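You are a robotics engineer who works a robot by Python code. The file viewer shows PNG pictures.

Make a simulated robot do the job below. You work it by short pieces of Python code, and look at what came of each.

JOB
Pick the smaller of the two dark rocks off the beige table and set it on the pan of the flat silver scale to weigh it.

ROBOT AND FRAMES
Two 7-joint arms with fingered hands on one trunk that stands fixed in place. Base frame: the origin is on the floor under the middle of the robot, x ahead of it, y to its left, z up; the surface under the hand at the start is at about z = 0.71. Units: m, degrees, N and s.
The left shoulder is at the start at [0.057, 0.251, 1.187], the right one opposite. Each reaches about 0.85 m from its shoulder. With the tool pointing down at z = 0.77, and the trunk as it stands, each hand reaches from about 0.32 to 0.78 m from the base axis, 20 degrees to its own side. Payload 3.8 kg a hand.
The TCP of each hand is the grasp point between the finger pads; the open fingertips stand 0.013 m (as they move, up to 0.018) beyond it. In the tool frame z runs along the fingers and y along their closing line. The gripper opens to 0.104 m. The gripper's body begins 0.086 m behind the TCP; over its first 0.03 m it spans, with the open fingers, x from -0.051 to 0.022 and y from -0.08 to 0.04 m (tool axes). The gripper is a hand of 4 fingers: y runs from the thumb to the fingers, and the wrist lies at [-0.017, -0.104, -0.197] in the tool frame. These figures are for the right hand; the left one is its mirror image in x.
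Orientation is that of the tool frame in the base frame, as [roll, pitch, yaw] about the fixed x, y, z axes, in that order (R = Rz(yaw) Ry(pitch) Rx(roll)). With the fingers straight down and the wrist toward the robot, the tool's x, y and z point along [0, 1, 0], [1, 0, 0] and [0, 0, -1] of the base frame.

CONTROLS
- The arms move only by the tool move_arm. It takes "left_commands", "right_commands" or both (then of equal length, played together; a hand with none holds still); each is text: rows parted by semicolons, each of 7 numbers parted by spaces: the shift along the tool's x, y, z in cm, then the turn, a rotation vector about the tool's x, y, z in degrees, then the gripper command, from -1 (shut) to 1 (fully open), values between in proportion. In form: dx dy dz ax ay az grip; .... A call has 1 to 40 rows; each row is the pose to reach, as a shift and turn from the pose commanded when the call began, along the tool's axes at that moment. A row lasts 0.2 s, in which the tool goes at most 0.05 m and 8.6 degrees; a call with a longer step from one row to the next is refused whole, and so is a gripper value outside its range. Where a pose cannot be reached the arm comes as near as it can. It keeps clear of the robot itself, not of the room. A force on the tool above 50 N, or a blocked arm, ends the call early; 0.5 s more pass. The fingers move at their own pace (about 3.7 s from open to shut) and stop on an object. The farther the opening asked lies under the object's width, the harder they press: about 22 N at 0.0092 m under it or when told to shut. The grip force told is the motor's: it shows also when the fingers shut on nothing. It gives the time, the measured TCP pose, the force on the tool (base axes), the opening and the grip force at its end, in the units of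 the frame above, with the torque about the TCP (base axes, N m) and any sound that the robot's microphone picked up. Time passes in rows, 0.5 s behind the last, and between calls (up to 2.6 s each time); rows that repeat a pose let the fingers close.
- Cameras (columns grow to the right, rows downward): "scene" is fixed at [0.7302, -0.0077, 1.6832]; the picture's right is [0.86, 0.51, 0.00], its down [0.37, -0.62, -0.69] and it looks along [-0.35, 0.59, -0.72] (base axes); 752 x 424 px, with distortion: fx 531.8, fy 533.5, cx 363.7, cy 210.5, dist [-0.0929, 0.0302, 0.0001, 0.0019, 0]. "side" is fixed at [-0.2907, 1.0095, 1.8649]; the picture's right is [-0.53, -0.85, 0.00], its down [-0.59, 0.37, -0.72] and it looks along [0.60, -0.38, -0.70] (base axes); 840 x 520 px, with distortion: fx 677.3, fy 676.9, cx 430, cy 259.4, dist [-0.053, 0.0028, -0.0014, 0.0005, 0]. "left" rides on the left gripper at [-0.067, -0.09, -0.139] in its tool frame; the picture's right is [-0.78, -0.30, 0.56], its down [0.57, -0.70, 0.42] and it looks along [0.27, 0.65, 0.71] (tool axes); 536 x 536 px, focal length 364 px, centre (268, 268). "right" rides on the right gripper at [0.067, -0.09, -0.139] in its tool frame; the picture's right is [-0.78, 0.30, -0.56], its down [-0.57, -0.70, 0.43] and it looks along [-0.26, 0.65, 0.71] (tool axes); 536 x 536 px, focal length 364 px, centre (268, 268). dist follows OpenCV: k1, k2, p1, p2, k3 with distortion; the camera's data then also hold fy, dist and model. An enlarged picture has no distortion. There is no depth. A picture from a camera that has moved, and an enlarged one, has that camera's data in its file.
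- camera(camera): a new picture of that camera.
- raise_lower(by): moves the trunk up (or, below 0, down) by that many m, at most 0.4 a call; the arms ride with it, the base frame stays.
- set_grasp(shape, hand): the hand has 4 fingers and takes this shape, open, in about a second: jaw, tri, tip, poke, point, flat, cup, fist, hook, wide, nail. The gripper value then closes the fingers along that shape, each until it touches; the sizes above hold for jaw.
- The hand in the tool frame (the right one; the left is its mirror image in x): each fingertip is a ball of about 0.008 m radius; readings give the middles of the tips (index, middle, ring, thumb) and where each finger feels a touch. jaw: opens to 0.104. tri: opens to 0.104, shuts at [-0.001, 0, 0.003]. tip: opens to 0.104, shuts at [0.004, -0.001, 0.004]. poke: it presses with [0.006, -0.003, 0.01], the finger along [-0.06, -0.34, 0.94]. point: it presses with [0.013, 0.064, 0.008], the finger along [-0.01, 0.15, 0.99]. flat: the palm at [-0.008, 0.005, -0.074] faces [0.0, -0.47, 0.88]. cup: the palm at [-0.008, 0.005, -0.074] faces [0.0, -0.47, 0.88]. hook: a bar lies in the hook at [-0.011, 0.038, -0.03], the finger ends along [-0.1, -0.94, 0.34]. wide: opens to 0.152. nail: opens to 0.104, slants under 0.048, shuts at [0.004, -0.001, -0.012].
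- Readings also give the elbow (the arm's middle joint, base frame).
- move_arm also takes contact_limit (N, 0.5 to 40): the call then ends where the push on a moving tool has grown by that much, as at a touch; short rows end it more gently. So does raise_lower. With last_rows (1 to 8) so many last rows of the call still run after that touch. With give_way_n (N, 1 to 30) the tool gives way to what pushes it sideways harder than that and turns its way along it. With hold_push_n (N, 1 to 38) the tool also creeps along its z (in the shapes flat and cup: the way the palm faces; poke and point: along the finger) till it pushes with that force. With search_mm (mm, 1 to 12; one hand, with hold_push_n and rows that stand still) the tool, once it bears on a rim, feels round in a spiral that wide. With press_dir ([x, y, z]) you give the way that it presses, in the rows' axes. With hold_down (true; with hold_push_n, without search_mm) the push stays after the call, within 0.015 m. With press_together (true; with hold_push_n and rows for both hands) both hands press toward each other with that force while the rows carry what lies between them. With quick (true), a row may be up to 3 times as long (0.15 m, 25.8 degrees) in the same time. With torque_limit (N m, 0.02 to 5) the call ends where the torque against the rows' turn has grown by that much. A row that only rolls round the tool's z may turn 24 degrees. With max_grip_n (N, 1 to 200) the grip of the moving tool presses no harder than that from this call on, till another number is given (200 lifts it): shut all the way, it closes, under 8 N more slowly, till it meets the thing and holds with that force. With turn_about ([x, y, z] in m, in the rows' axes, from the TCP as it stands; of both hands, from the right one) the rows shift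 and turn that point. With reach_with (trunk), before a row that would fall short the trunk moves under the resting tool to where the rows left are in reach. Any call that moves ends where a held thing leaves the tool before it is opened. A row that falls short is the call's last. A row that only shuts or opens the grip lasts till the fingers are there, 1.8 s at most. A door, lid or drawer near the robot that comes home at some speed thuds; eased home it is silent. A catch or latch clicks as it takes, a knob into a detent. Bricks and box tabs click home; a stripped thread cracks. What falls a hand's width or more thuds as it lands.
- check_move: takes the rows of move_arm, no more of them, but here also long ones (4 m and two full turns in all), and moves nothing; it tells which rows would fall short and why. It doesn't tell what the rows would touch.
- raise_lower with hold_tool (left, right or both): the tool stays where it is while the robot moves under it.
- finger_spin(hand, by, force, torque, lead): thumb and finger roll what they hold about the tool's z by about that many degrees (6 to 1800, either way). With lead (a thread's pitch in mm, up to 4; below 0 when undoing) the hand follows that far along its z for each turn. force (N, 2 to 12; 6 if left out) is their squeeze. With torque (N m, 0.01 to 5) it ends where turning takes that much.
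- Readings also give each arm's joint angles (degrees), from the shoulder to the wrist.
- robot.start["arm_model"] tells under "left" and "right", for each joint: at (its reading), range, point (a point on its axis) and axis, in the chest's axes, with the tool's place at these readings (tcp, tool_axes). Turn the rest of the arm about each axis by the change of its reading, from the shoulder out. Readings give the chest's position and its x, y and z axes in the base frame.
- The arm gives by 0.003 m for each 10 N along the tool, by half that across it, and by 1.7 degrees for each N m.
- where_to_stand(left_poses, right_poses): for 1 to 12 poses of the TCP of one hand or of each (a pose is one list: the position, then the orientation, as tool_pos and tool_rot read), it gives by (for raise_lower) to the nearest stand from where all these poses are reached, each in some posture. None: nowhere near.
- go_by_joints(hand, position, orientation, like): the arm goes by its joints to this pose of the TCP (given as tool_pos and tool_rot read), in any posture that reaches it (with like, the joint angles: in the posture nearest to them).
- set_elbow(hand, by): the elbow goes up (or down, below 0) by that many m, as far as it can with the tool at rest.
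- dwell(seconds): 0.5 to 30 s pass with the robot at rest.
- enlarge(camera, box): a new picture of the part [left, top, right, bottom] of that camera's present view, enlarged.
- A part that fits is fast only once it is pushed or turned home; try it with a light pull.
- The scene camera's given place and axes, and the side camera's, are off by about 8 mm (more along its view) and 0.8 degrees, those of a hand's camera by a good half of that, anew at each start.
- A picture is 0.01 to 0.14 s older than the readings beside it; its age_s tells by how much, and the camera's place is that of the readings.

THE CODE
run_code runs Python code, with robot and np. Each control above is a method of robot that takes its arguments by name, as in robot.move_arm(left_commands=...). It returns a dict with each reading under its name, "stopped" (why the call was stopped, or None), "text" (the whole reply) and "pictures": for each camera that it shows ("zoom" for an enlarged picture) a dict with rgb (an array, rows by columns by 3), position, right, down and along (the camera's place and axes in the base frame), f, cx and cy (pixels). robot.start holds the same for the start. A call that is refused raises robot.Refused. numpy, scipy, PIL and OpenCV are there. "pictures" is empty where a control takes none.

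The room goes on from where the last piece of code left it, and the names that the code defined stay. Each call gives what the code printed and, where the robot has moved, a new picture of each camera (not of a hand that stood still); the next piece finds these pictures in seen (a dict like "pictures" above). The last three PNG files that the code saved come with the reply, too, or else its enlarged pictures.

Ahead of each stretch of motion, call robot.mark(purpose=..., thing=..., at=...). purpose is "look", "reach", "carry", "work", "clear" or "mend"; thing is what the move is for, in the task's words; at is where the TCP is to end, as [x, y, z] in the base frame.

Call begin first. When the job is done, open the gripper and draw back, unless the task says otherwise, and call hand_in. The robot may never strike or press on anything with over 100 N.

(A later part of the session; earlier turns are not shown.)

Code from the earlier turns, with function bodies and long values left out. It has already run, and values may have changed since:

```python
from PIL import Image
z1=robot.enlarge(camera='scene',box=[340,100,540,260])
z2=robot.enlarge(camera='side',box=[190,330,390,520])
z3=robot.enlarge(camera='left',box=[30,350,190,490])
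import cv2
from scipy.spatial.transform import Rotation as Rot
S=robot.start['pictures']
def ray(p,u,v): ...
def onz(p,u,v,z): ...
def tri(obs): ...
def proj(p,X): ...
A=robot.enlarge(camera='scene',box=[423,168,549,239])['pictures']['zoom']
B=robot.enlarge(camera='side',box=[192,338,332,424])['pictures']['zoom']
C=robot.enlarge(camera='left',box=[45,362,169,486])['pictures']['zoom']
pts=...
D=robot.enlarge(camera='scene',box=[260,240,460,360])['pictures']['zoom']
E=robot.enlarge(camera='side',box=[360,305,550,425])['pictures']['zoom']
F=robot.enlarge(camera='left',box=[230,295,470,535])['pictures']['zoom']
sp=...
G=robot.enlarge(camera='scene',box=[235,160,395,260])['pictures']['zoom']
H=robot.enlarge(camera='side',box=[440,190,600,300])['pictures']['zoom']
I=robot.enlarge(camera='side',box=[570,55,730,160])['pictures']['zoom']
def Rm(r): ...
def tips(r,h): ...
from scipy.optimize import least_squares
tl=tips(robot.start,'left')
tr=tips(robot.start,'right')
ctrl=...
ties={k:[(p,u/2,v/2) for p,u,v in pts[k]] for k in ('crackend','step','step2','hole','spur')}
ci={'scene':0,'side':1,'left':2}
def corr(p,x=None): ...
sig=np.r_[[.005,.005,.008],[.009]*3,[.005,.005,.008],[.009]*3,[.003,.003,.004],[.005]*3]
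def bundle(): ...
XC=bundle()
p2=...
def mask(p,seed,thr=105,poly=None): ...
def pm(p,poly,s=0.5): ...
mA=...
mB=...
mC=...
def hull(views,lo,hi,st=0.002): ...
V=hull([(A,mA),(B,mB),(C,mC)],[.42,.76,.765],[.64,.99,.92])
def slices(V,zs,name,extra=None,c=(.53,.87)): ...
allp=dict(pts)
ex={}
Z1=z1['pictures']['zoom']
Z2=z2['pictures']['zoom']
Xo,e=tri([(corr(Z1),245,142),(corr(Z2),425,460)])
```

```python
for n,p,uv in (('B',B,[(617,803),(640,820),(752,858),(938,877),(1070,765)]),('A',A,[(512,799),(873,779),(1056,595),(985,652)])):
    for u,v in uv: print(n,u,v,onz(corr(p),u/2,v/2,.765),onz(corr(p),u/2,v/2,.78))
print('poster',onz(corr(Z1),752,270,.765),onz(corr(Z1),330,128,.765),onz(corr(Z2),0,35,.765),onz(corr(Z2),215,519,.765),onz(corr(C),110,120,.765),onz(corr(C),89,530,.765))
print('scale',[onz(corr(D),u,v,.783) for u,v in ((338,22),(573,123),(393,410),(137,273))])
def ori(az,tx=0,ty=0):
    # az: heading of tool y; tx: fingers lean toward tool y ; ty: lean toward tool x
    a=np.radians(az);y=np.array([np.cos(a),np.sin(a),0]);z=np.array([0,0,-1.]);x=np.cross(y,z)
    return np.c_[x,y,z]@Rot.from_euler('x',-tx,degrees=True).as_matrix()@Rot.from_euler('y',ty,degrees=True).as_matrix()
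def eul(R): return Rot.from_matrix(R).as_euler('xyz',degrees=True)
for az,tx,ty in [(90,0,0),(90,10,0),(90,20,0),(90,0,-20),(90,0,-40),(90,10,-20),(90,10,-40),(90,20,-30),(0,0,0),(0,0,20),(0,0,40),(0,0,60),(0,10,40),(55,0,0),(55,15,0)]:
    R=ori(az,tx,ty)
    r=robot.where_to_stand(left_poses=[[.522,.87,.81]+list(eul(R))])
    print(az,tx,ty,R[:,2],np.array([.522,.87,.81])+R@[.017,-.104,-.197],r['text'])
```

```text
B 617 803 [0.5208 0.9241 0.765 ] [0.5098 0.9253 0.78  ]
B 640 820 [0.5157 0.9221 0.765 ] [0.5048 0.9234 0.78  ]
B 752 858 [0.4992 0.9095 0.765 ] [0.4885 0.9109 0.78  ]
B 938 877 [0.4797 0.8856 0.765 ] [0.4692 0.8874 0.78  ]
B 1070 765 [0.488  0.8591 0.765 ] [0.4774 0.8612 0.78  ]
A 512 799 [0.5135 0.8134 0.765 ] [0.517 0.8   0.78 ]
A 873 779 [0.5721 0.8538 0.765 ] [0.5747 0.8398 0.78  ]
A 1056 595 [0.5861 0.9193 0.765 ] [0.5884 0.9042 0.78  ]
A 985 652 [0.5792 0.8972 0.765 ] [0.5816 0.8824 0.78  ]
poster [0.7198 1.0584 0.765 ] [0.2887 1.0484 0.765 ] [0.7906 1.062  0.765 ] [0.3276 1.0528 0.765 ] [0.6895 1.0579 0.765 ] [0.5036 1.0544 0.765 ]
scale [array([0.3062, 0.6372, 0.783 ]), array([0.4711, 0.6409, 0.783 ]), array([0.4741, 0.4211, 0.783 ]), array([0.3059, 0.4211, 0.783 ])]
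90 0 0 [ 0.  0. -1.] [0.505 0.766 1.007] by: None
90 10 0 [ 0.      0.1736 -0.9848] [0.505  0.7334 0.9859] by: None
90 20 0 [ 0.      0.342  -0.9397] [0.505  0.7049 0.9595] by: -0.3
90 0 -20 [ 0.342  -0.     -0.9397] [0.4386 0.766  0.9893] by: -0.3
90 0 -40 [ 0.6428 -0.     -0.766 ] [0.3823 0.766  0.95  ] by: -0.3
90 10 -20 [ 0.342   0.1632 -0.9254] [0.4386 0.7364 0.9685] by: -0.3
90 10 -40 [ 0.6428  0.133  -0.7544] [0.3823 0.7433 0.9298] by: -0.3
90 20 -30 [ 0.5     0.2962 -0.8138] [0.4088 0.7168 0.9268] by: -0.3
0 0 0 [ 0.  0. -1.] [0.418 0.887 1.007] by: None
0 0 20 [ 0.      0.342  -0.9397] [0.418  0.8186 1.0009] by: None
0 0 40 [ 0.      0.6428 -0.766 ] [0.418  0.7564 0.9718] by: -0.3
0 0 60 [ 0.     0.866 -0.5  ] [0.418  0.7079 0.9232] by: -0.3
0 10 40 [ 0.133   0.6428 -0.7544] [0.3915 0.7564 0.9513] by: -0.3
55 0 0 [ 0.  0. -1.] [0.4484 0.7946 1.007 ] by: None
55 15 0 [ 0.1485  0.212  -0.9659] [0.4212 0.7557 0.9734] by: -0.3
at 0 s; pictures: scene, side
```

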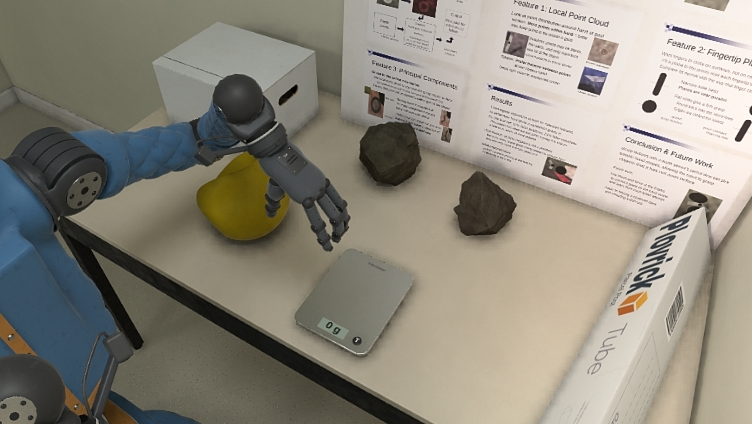

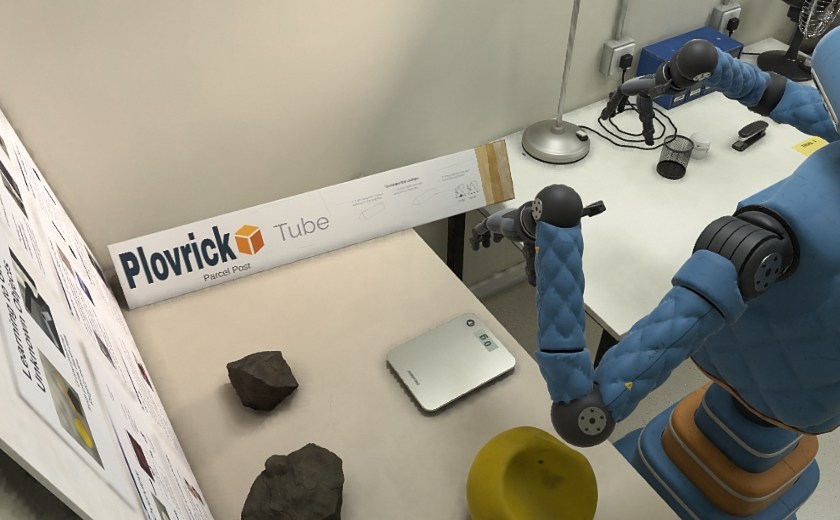

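```python
sh=np.array([.057,.251,1.187])
for az,tx,ty in [(90,30,-30),(90,40,-30),(55,30,0),(55,40,0),(55,50,0),(55,60,0),(55,70,0),(75,15,-20),(75,20,-40),(80,10,-10),(80,5,-10),(90,0,-10),(90,15,0),(70,10,0),(55,5,0),(55,10,0),(0,0,30),(-10,0,45),(10,10,45),(20,20,45)]:
    R=ori(az,tx,ty)
    r=robot.where_to_stand(left_poses=[[.522,.87,.81]+list(eul(R))])
    w=np.array([.522,.87,.81])+R@[.017,-.104,-.197]
    print(az,tx,ty,w,round(np.linalg.norm(w-sh),3),r['text'])
P0=np.array(robot.start['left_tool_pos']);R0=Rm(robot.start['left_tool_rot'])
def row(P0,R0,P,R,g):
    d=R0.T@(np.array(P)-P0)*100;a=Rot.from_matrix(R0.T@R).as_rotvec(degrees=True)
    return ' '.join('%.3f'%v for v in (*d,*a,g))
for o in ((90,10,-30),(55,40,0),(0,0,45)):
    print(robot.check_move(left_commands=row(P0,R0,[.5,.8,.95],ori(*o),1)+';'+row(P0,R0,[.522,.87,.81],ori(*o),1))['text'])
```

```text
90 30 -30 [0.4088 0.6989 0.8984] 0.638 by: -0.3
90 40 -30 [0.4088 0.6861 0.8673] 0.644 by: -0.3
55 30 0 [0.3999 0.7253 0.9286] 0.64 by: -0.3
55 40 0 [0.3897 0.7108 0.8941] 0.639 by: -0.3
55 50 0 [0.3832 0.7014 0.857 ] 0.647 by: -0.3
55 60 0 [0.3804 0.6974 0.8184] 0.663 by: -0.3
55 70 0 [0.3815 0.699  0.7796] 0.687 by: -0.3
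75 15 -20 [0.4035 0.7497 0.9563] 0.65 by: -0.3
75 20 -40 [0.3494 0.7655 0.906 ] 0.655 by: -0.3
80 10 -10 [0.4483 0.7453 0.9801] 0.664 by: -0.3
80 5 -10 [0.4509 0.7604 0.9913] 0.673 by: -0.3
90 0 -10 [0.471  0.766  1.0011] 0.686 by: None
90 15 0 [0.505  0.7186 0.9734] 0.682 by: -0.3
70 10 0 [0.4593 0.7474 0.9859] 0.67 by: -0.3
55 5 0 [0.4388 0.7808 0.9972] 0.68 by: None
55 10 0 [0.4297 0.7678 0.9859] 0.668 by: -0.3
0 0 30 [0.418  0.7862 0.9891] 0.675 by: None
-10 0 45 [0.3975 0.7627 0.9613] 0.655 by: -0.3
10 10 45 [0.4174 0.7223 0.941 ] 0.642 by: -0.3
20 20 45 [0.4251 0.6993 0.9166] 0.64 by: -0.3
left hand would fall short: row 2 (row 2: the arm is stretched; short by 0.025 m and 0.0 degrees; the last pose is in reach with the trunk moved by -0.15 m; with reach_with the robot looks for a place from which the rows are in reach)
left fingertips at the last pose, as now bent (base frame): [[0.533, 0.927, 0.826], [0.514, 0.93, 0.814], [0.491, 0.931, 0.806], [0.522, 0.81, 0.801]]
left hand would fall short: row 2 (row 2: the arm is stretched; short by 0.017 m and 0.0 degrees; the last pose is in reach with the trunk moved by -0.15 m; with reach_with the robot looks for a place from which the rows are in reach)
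left fingertips at the last pose, as now bent (base frame): [[0.558, 0.901, 0.848], [0.54, 0.915, 0.848], [0.519, 0.927, 0.851], [0.495, 0.832, 0.773]]
left hand would fall short: row 2 (row 2: the arm is stretched; short by 0.035 m and 0.0 degrees; the last pose is in reach with the trunk moved by -0.2 m; with reach_with the robot looks for a place from which the rows are in reach)
left fingertips at the last pose, as now bent (base frame): [[0.58, 0.863, 0.802], [0.581, 0.88, 0.818], [0.581, 0.894, 0.838], [0.461, 0.87, 0.812]]
at 0 s; pictures: scene, side
```

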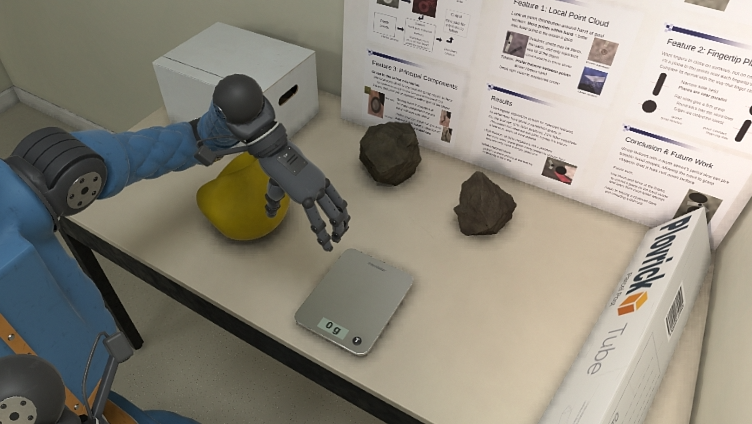

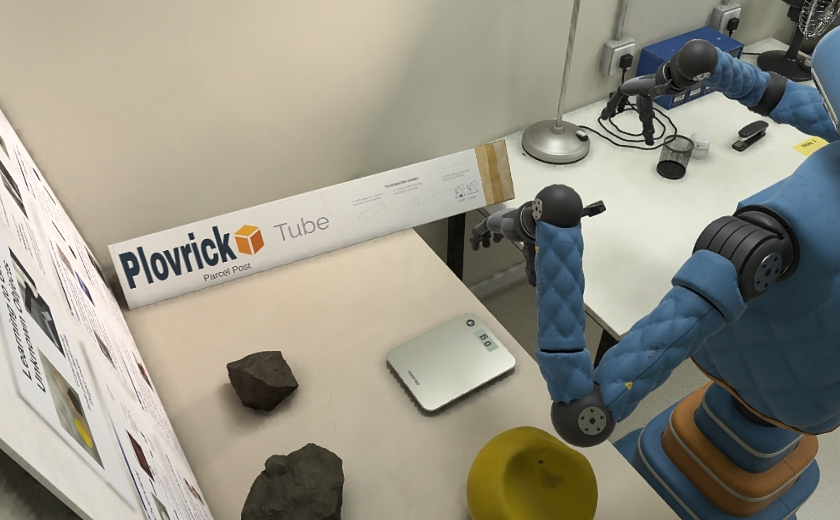

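```python
from scipy.ndimage import map_coordinates,gaussian_filter
import time
def avg(cam,box,n=4):
    return np.mean([robot.enlarge(camera=cam,box=box)['pictures']['zoom']['rgb'].astype(np.float32) for _ in range(n)],0)
iA=avg('scene',[423,168,549,239]);iB=avg('side',[192,338,332,424]);iC=avg('left',[45,362,169,486])
def feat(im,m,s):
    g=np.log(im.mean(2)+1);m=cv2.erode(m.astype(np.uint8),np.ones((5,5))).astype(np.float32)
    f=lambda s:gaussian_filter(g*m,s)/(gaussian_filter(m,s)+1e-6)
    return (np.clip(f(1)-f(s),-.12,.12)*m).astype(np.float32)
fA=feat(iA,mA,9);fB=feat(iB,mB,10);fC=feat(iC,mC,9)
for n,f in zip('ABC',(fA,fB,fC)):
    Image.fromarray(np.clip(128+f*1100,0,255).astype(np.uint8)).resize((f.shape[1]*2,f.shape[0]*2),Image.BICUBIC).save('f'+n+'.png')
# finger joints in left tool frame
def toolcam(p,h):
    q=corr(p);R=Rm(robot.start[h+'_tool_rot']);P=np.array(robot.start[h+'_tool_pos']);s=np.array([-1 if h=='right' else 1,1,1])
    q['position']=s*(R.T@(q['position']-P))
    for k in('right','down','along'):q[k]=s*(R.T@q[k])
    return q
Gt=toolcam(G,'left');It=toolcam(I,'right');Ht=toolcam(H,'left')
for k,o in {'iK':[(Gt,349,181),(It,275,172)],'iP':[(Gt,392,281),(It,228,255)],'iD':[(Gt,414,336),(It,203,292)],'iT':[(Gt,427,365),(It,194,308)],'tB':[(Gt,212,85),(It,387,200)],'t1':[(Gt,203,158),(It,400,308),(Ht,470,290)],'t2':[(Gt,197,202),(It,407,382),(Ht,476,378)],'tT':[(Gt,191,224),(It,411,428)],'rK':[(Gt,418,98),(Ht,268,155)],'rP':[(Gt,487,193),(Ht,218,195)]}.items():
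    print(k,*tri(o))
```

```text
iK [-0.0119  0.0306 -0.0784] [np.float64(0.00026661827135139794), np.float64(0.00026661827135144304)]
iP [-0.0118  0.0449 -0.0325] [np.float64(0.0016820636995296203), np.float64(0.0016820636995297563)]
iD [-0.0129  0.0538 -0.0095] [np.float64(0.00112959683675166), np.float64(0.001129596836751713)]
iT [-0.0124  0.0587  0.0024] [np.float64(0.00027233285033859985), np.float64(0.00027233285033850265)]
tB [-0.0103 -0.0279 -0.0943] [np.float64(0.0009898980153437008), np.float64(0.0009898980153436809)]
t1 [-0.0053 -0.0418 -0.0492] [np.float64(0.0007065083498606576), np.float64(0.0008025640212832131), np.float64(0.001055461831820346)]
t2 [-0.0022 -0.0527 -0.0175] [np.float64(0.0004997545047664344), np.float64(0.0005269925553786306), np.float64(0.00022002757265357568)]
tT [-0.0004 -0.0598  0.0012] [np.float64(0.0003102112490350043), np.float64(0.0003102112490350069)]
rK [ 0.0343  0.0287 -0.0803] [np.float64(0.00028570597449376826), np.float64(0.00028570597449364846)]
rP [ 0.0362  0.0548 -0.043 ] [np.float64(0.0010085003462114983), np.float64(0.0010085003462114205)]
at 0 s; pictures: fA.png, fB.png, fC.png
```

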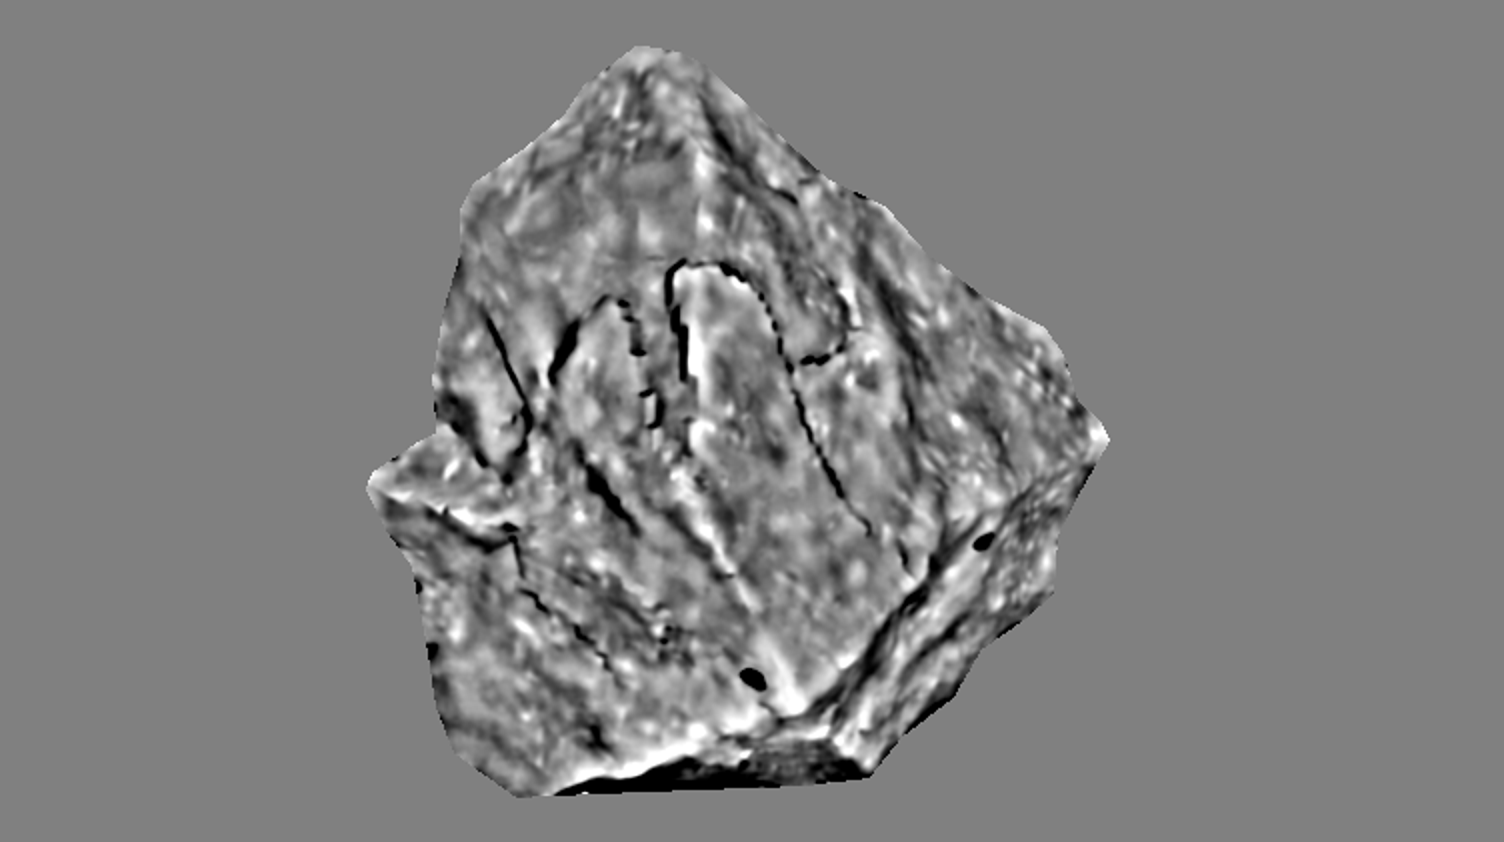

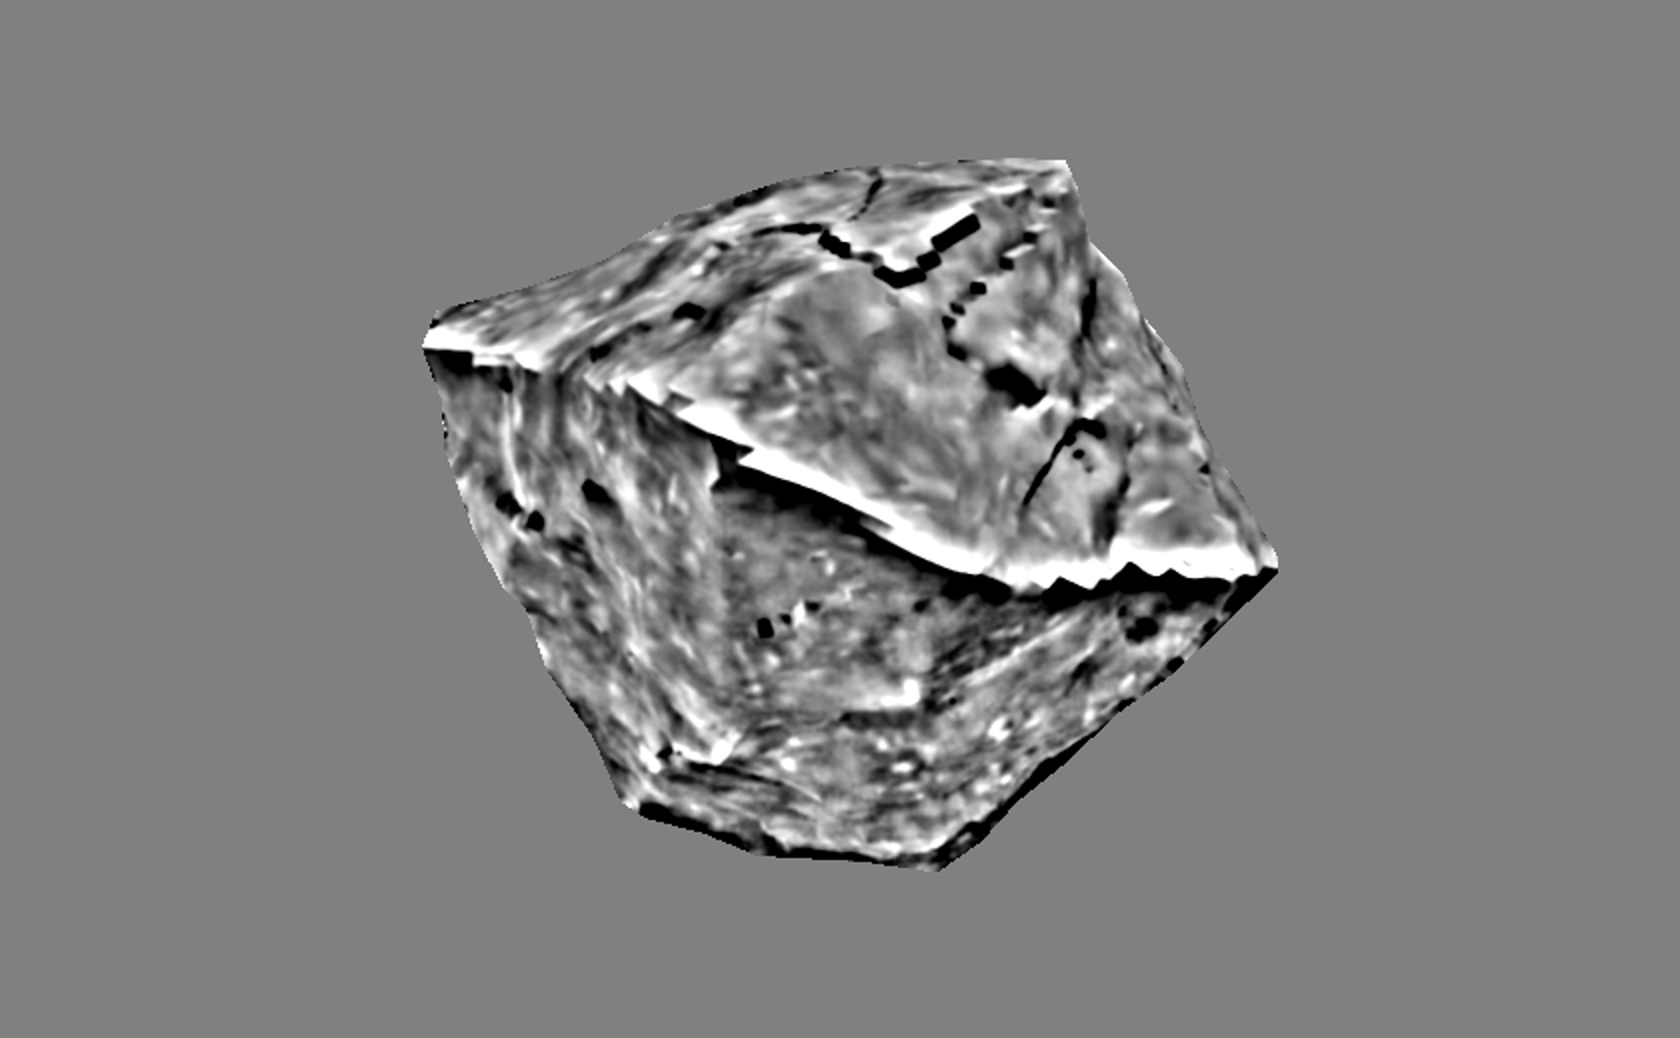

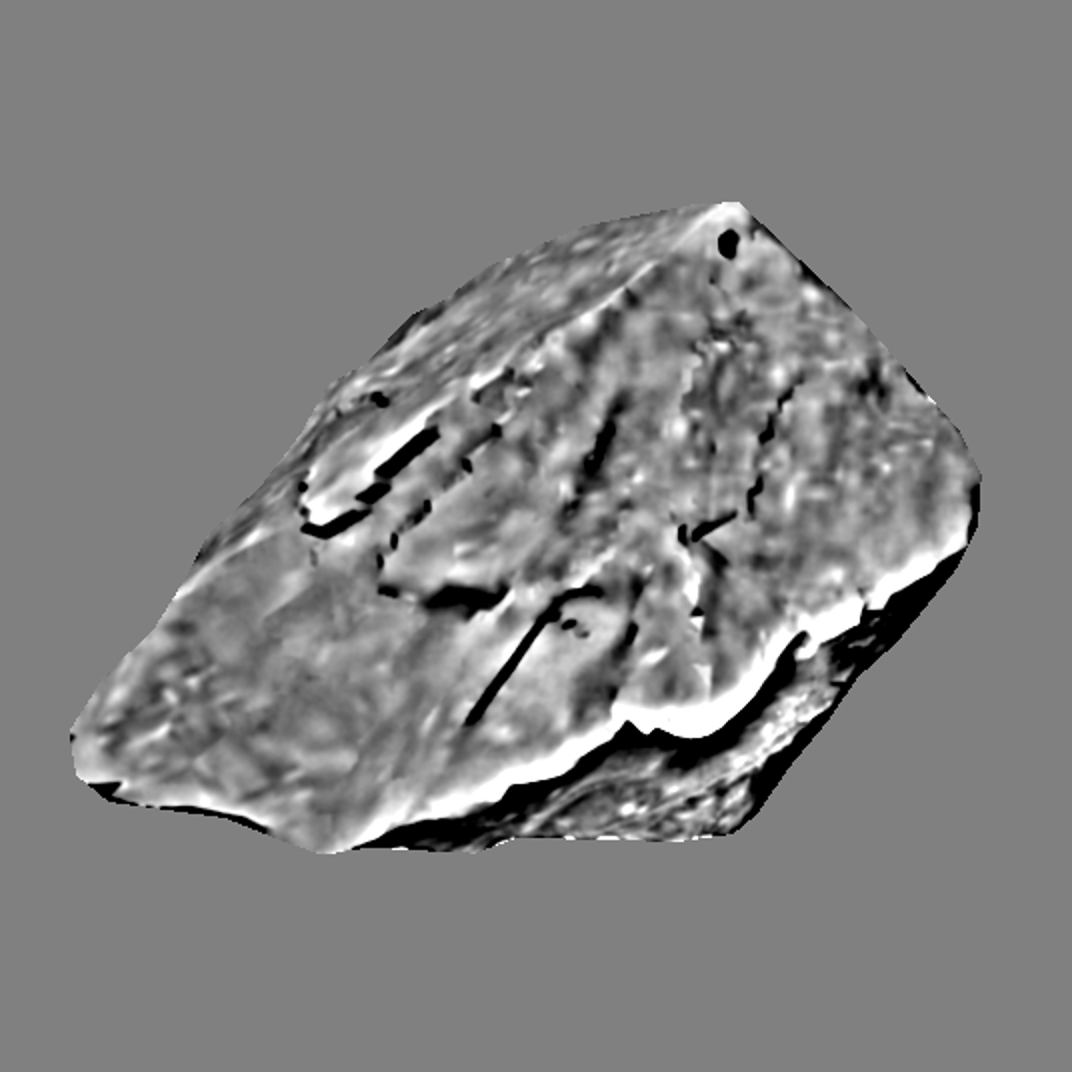

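```python
from scipy.optimize import minimize
from scipy.spatial import ConvexHull
ties.update({'s3':[(A,637/2,353/2),(B,978/2,289/2),(C,427/2,510/2)],'s4':[(A,646/2,394/2),(B,1007/2,264/2),(C,467/2,465/2)],'s5':[(A,563/2,345/2),(B,1012/2,383/2),(C,462/2,599/2)],'s6':[(A,600/2,485/2),(C,598/2,455/2)],'s7':[(A,582/2,633/2),(C,767/2,433/2)]})
ties.pop('spur')
XC=bundle()
cA,cB,cC=corr(A),corr(B),corr(C)
def dil(m,k=7): return cv2.dilate(m.astype(np.uint8),np.ones((k,k)))>0
V=hull([(A,dil(mA)),(B,dil(mB)),(C,dil(mC))],[.42,.76,.765],[.64,.99,.92])
HV=ConvexHull(V)
def rayhull(o,d,Hh):
    n=Hh.equations[:,:3];b=Hh.equations[:,3];den=n@d;t=-(n@o+b)/den
    return t[den<0].max(),t[den>0].min()
def fib(n):
    i=np.arange(n)+.5;z=1-2*i/n;a=i*2.399963;return np.c_[np.sqrt(1-z*z)*np.cos(a),np.sqrt(1-z*z)*np.sin(a),z]
NS=fib(200)
def stereo(c1,f1,m1,c2,f2,step=14,hw=16):
    out=[];me=cv2.erode(m1.astype(np.uint8),np.ones((21,21)))
    du,dv=[a.ravel() for a in np.meshgrid(np.arange(-hw,hw+1,2),np.arange(-hw,hw+1,2))]
    for v in range(hw,m1.shape[0]-hw,step):
        for u in range(hw,m1.shape[1]-hw,step):
            if not me[v,u]: continue
            o,d=ray(c1,u,v);t0,t1=rayhull(o,d,HV)
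            if t1<t0: continue
            ts=np.arange(t0-.004,min(t1,t0+.05),.0005)
            Dd=np.outer((u+du-c1['cx'])/c1['f'],c1['right'])+np.outer((v+dv-c1['cy'])/c1['f'],c1['down'])+c1['along']
            a=f1[v+dv,u+du];a=a-a.mean();a/=np.linalg.norm(a)+1e-9
            d2=o+d*t0-c2['position'];d2/=np.linalg.norm(d2)
            best=(-1,)
            M=np.c_[c2['right'],c2['down'],c2['along']];o2=((o-c2['position'])@M).astype(np.float32);D2=Dd@M
            for n in NS[(NS@d<-.3)&(NS@d2<-.25)]:
                X=o2+ts.astype(np.float32)[:,None,None]*(D2*((d@n)/(Dd@n))[:,None]).astype(np.float32)[None]
                b=cv2.remap(f2,(X[...,0]/X[...,2]*c2['f']+c2['cx']).astype(np.float32),(X[...,1]/X[...,2]*c2['f']+c2['cy']).astype(np.float32),cv2.INTER_LINEAR)
                b=b-b.mean(1,keepdims=True);s=b@a/(np.linalg.norm(b,axis=1)+1e-3);i=s.argmax()
                if s[i]>best[0]: best=(s[i],*(o+d*ts[i]),*n,u,v)
            if len(best)>1: out.append(best)
    return np.array(out)
t=time.time()
sAC=stereo(cA,fA,mA,cC,fC);sAB=stereo(cA,fA,mA,cB,fB);sBC=stereo(cB,fB,mB,cC,fC)
print(time.time()-t)
for n,s,im in (('AC',sAC,iA),('AB',sAB,iA),('BC',sBC,iB)):
    im=cv2.resize((255*(im/255)**.5).astype(np.uint8),None,fx=3,fy=3)
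    for r in s:
        if r[0]>.62:
            for j,c in enumerate(((255,0,0),(0,255,0),(0,0,255))): cv2.putText(im,'%d'%(r[1+j]*1000),(int(r[7]*3-12),int(r[8]*3-8+12*j)),0,.4,c)
    Image.fromarray(im[:,450:2000]).save('s'+n+'.png');print(n,(s[:,0]>.62).sum(),len(s))
```

```text
22.544419059786417 [[-0.0026 -0.0047  0.0066  0.0067  0.0026  0.006 ]
 [-0.0028 -0.0025 -0.0081  0.0021  0.0023  0.0033]
 [-0.0018  0.0023 -0.0043 -0.0051 -0.0027 -0.0004]]
crackend [0.4821 0.8563 0.8423]
step [0.5137 0.8616 0.8671]
step2 [0.5244 0.844  0.8585]
hole [0.555  0.8184 0.8159]
T [0.4446 0.4438 0.7836]
d1 [0.3598 0.4557 0.7818]
d2 [0.4192 0.4556 0.7819]
d3 [0.4192 0.4319 0.7814]
d4 [0.3603 0.432  0.7818]
H [0.3703 0.6191 0.7822]
r [0.4097 0.6196 0.7811]
s3 [0.5134 0.8486 0.8559]
s4 [0.5184 0.8422 0.8529]
s5 [0.4992 0.85   0.8487]
s6 [0.5163 0.8295 0.8373]
s7 [0.5208 0.8213 0.8074]
20.805396795272827
AC 261 420
AB 156 420
BC 216 471
at 0 s; pictures: sAC.png, sAB.png, sBC.png
```

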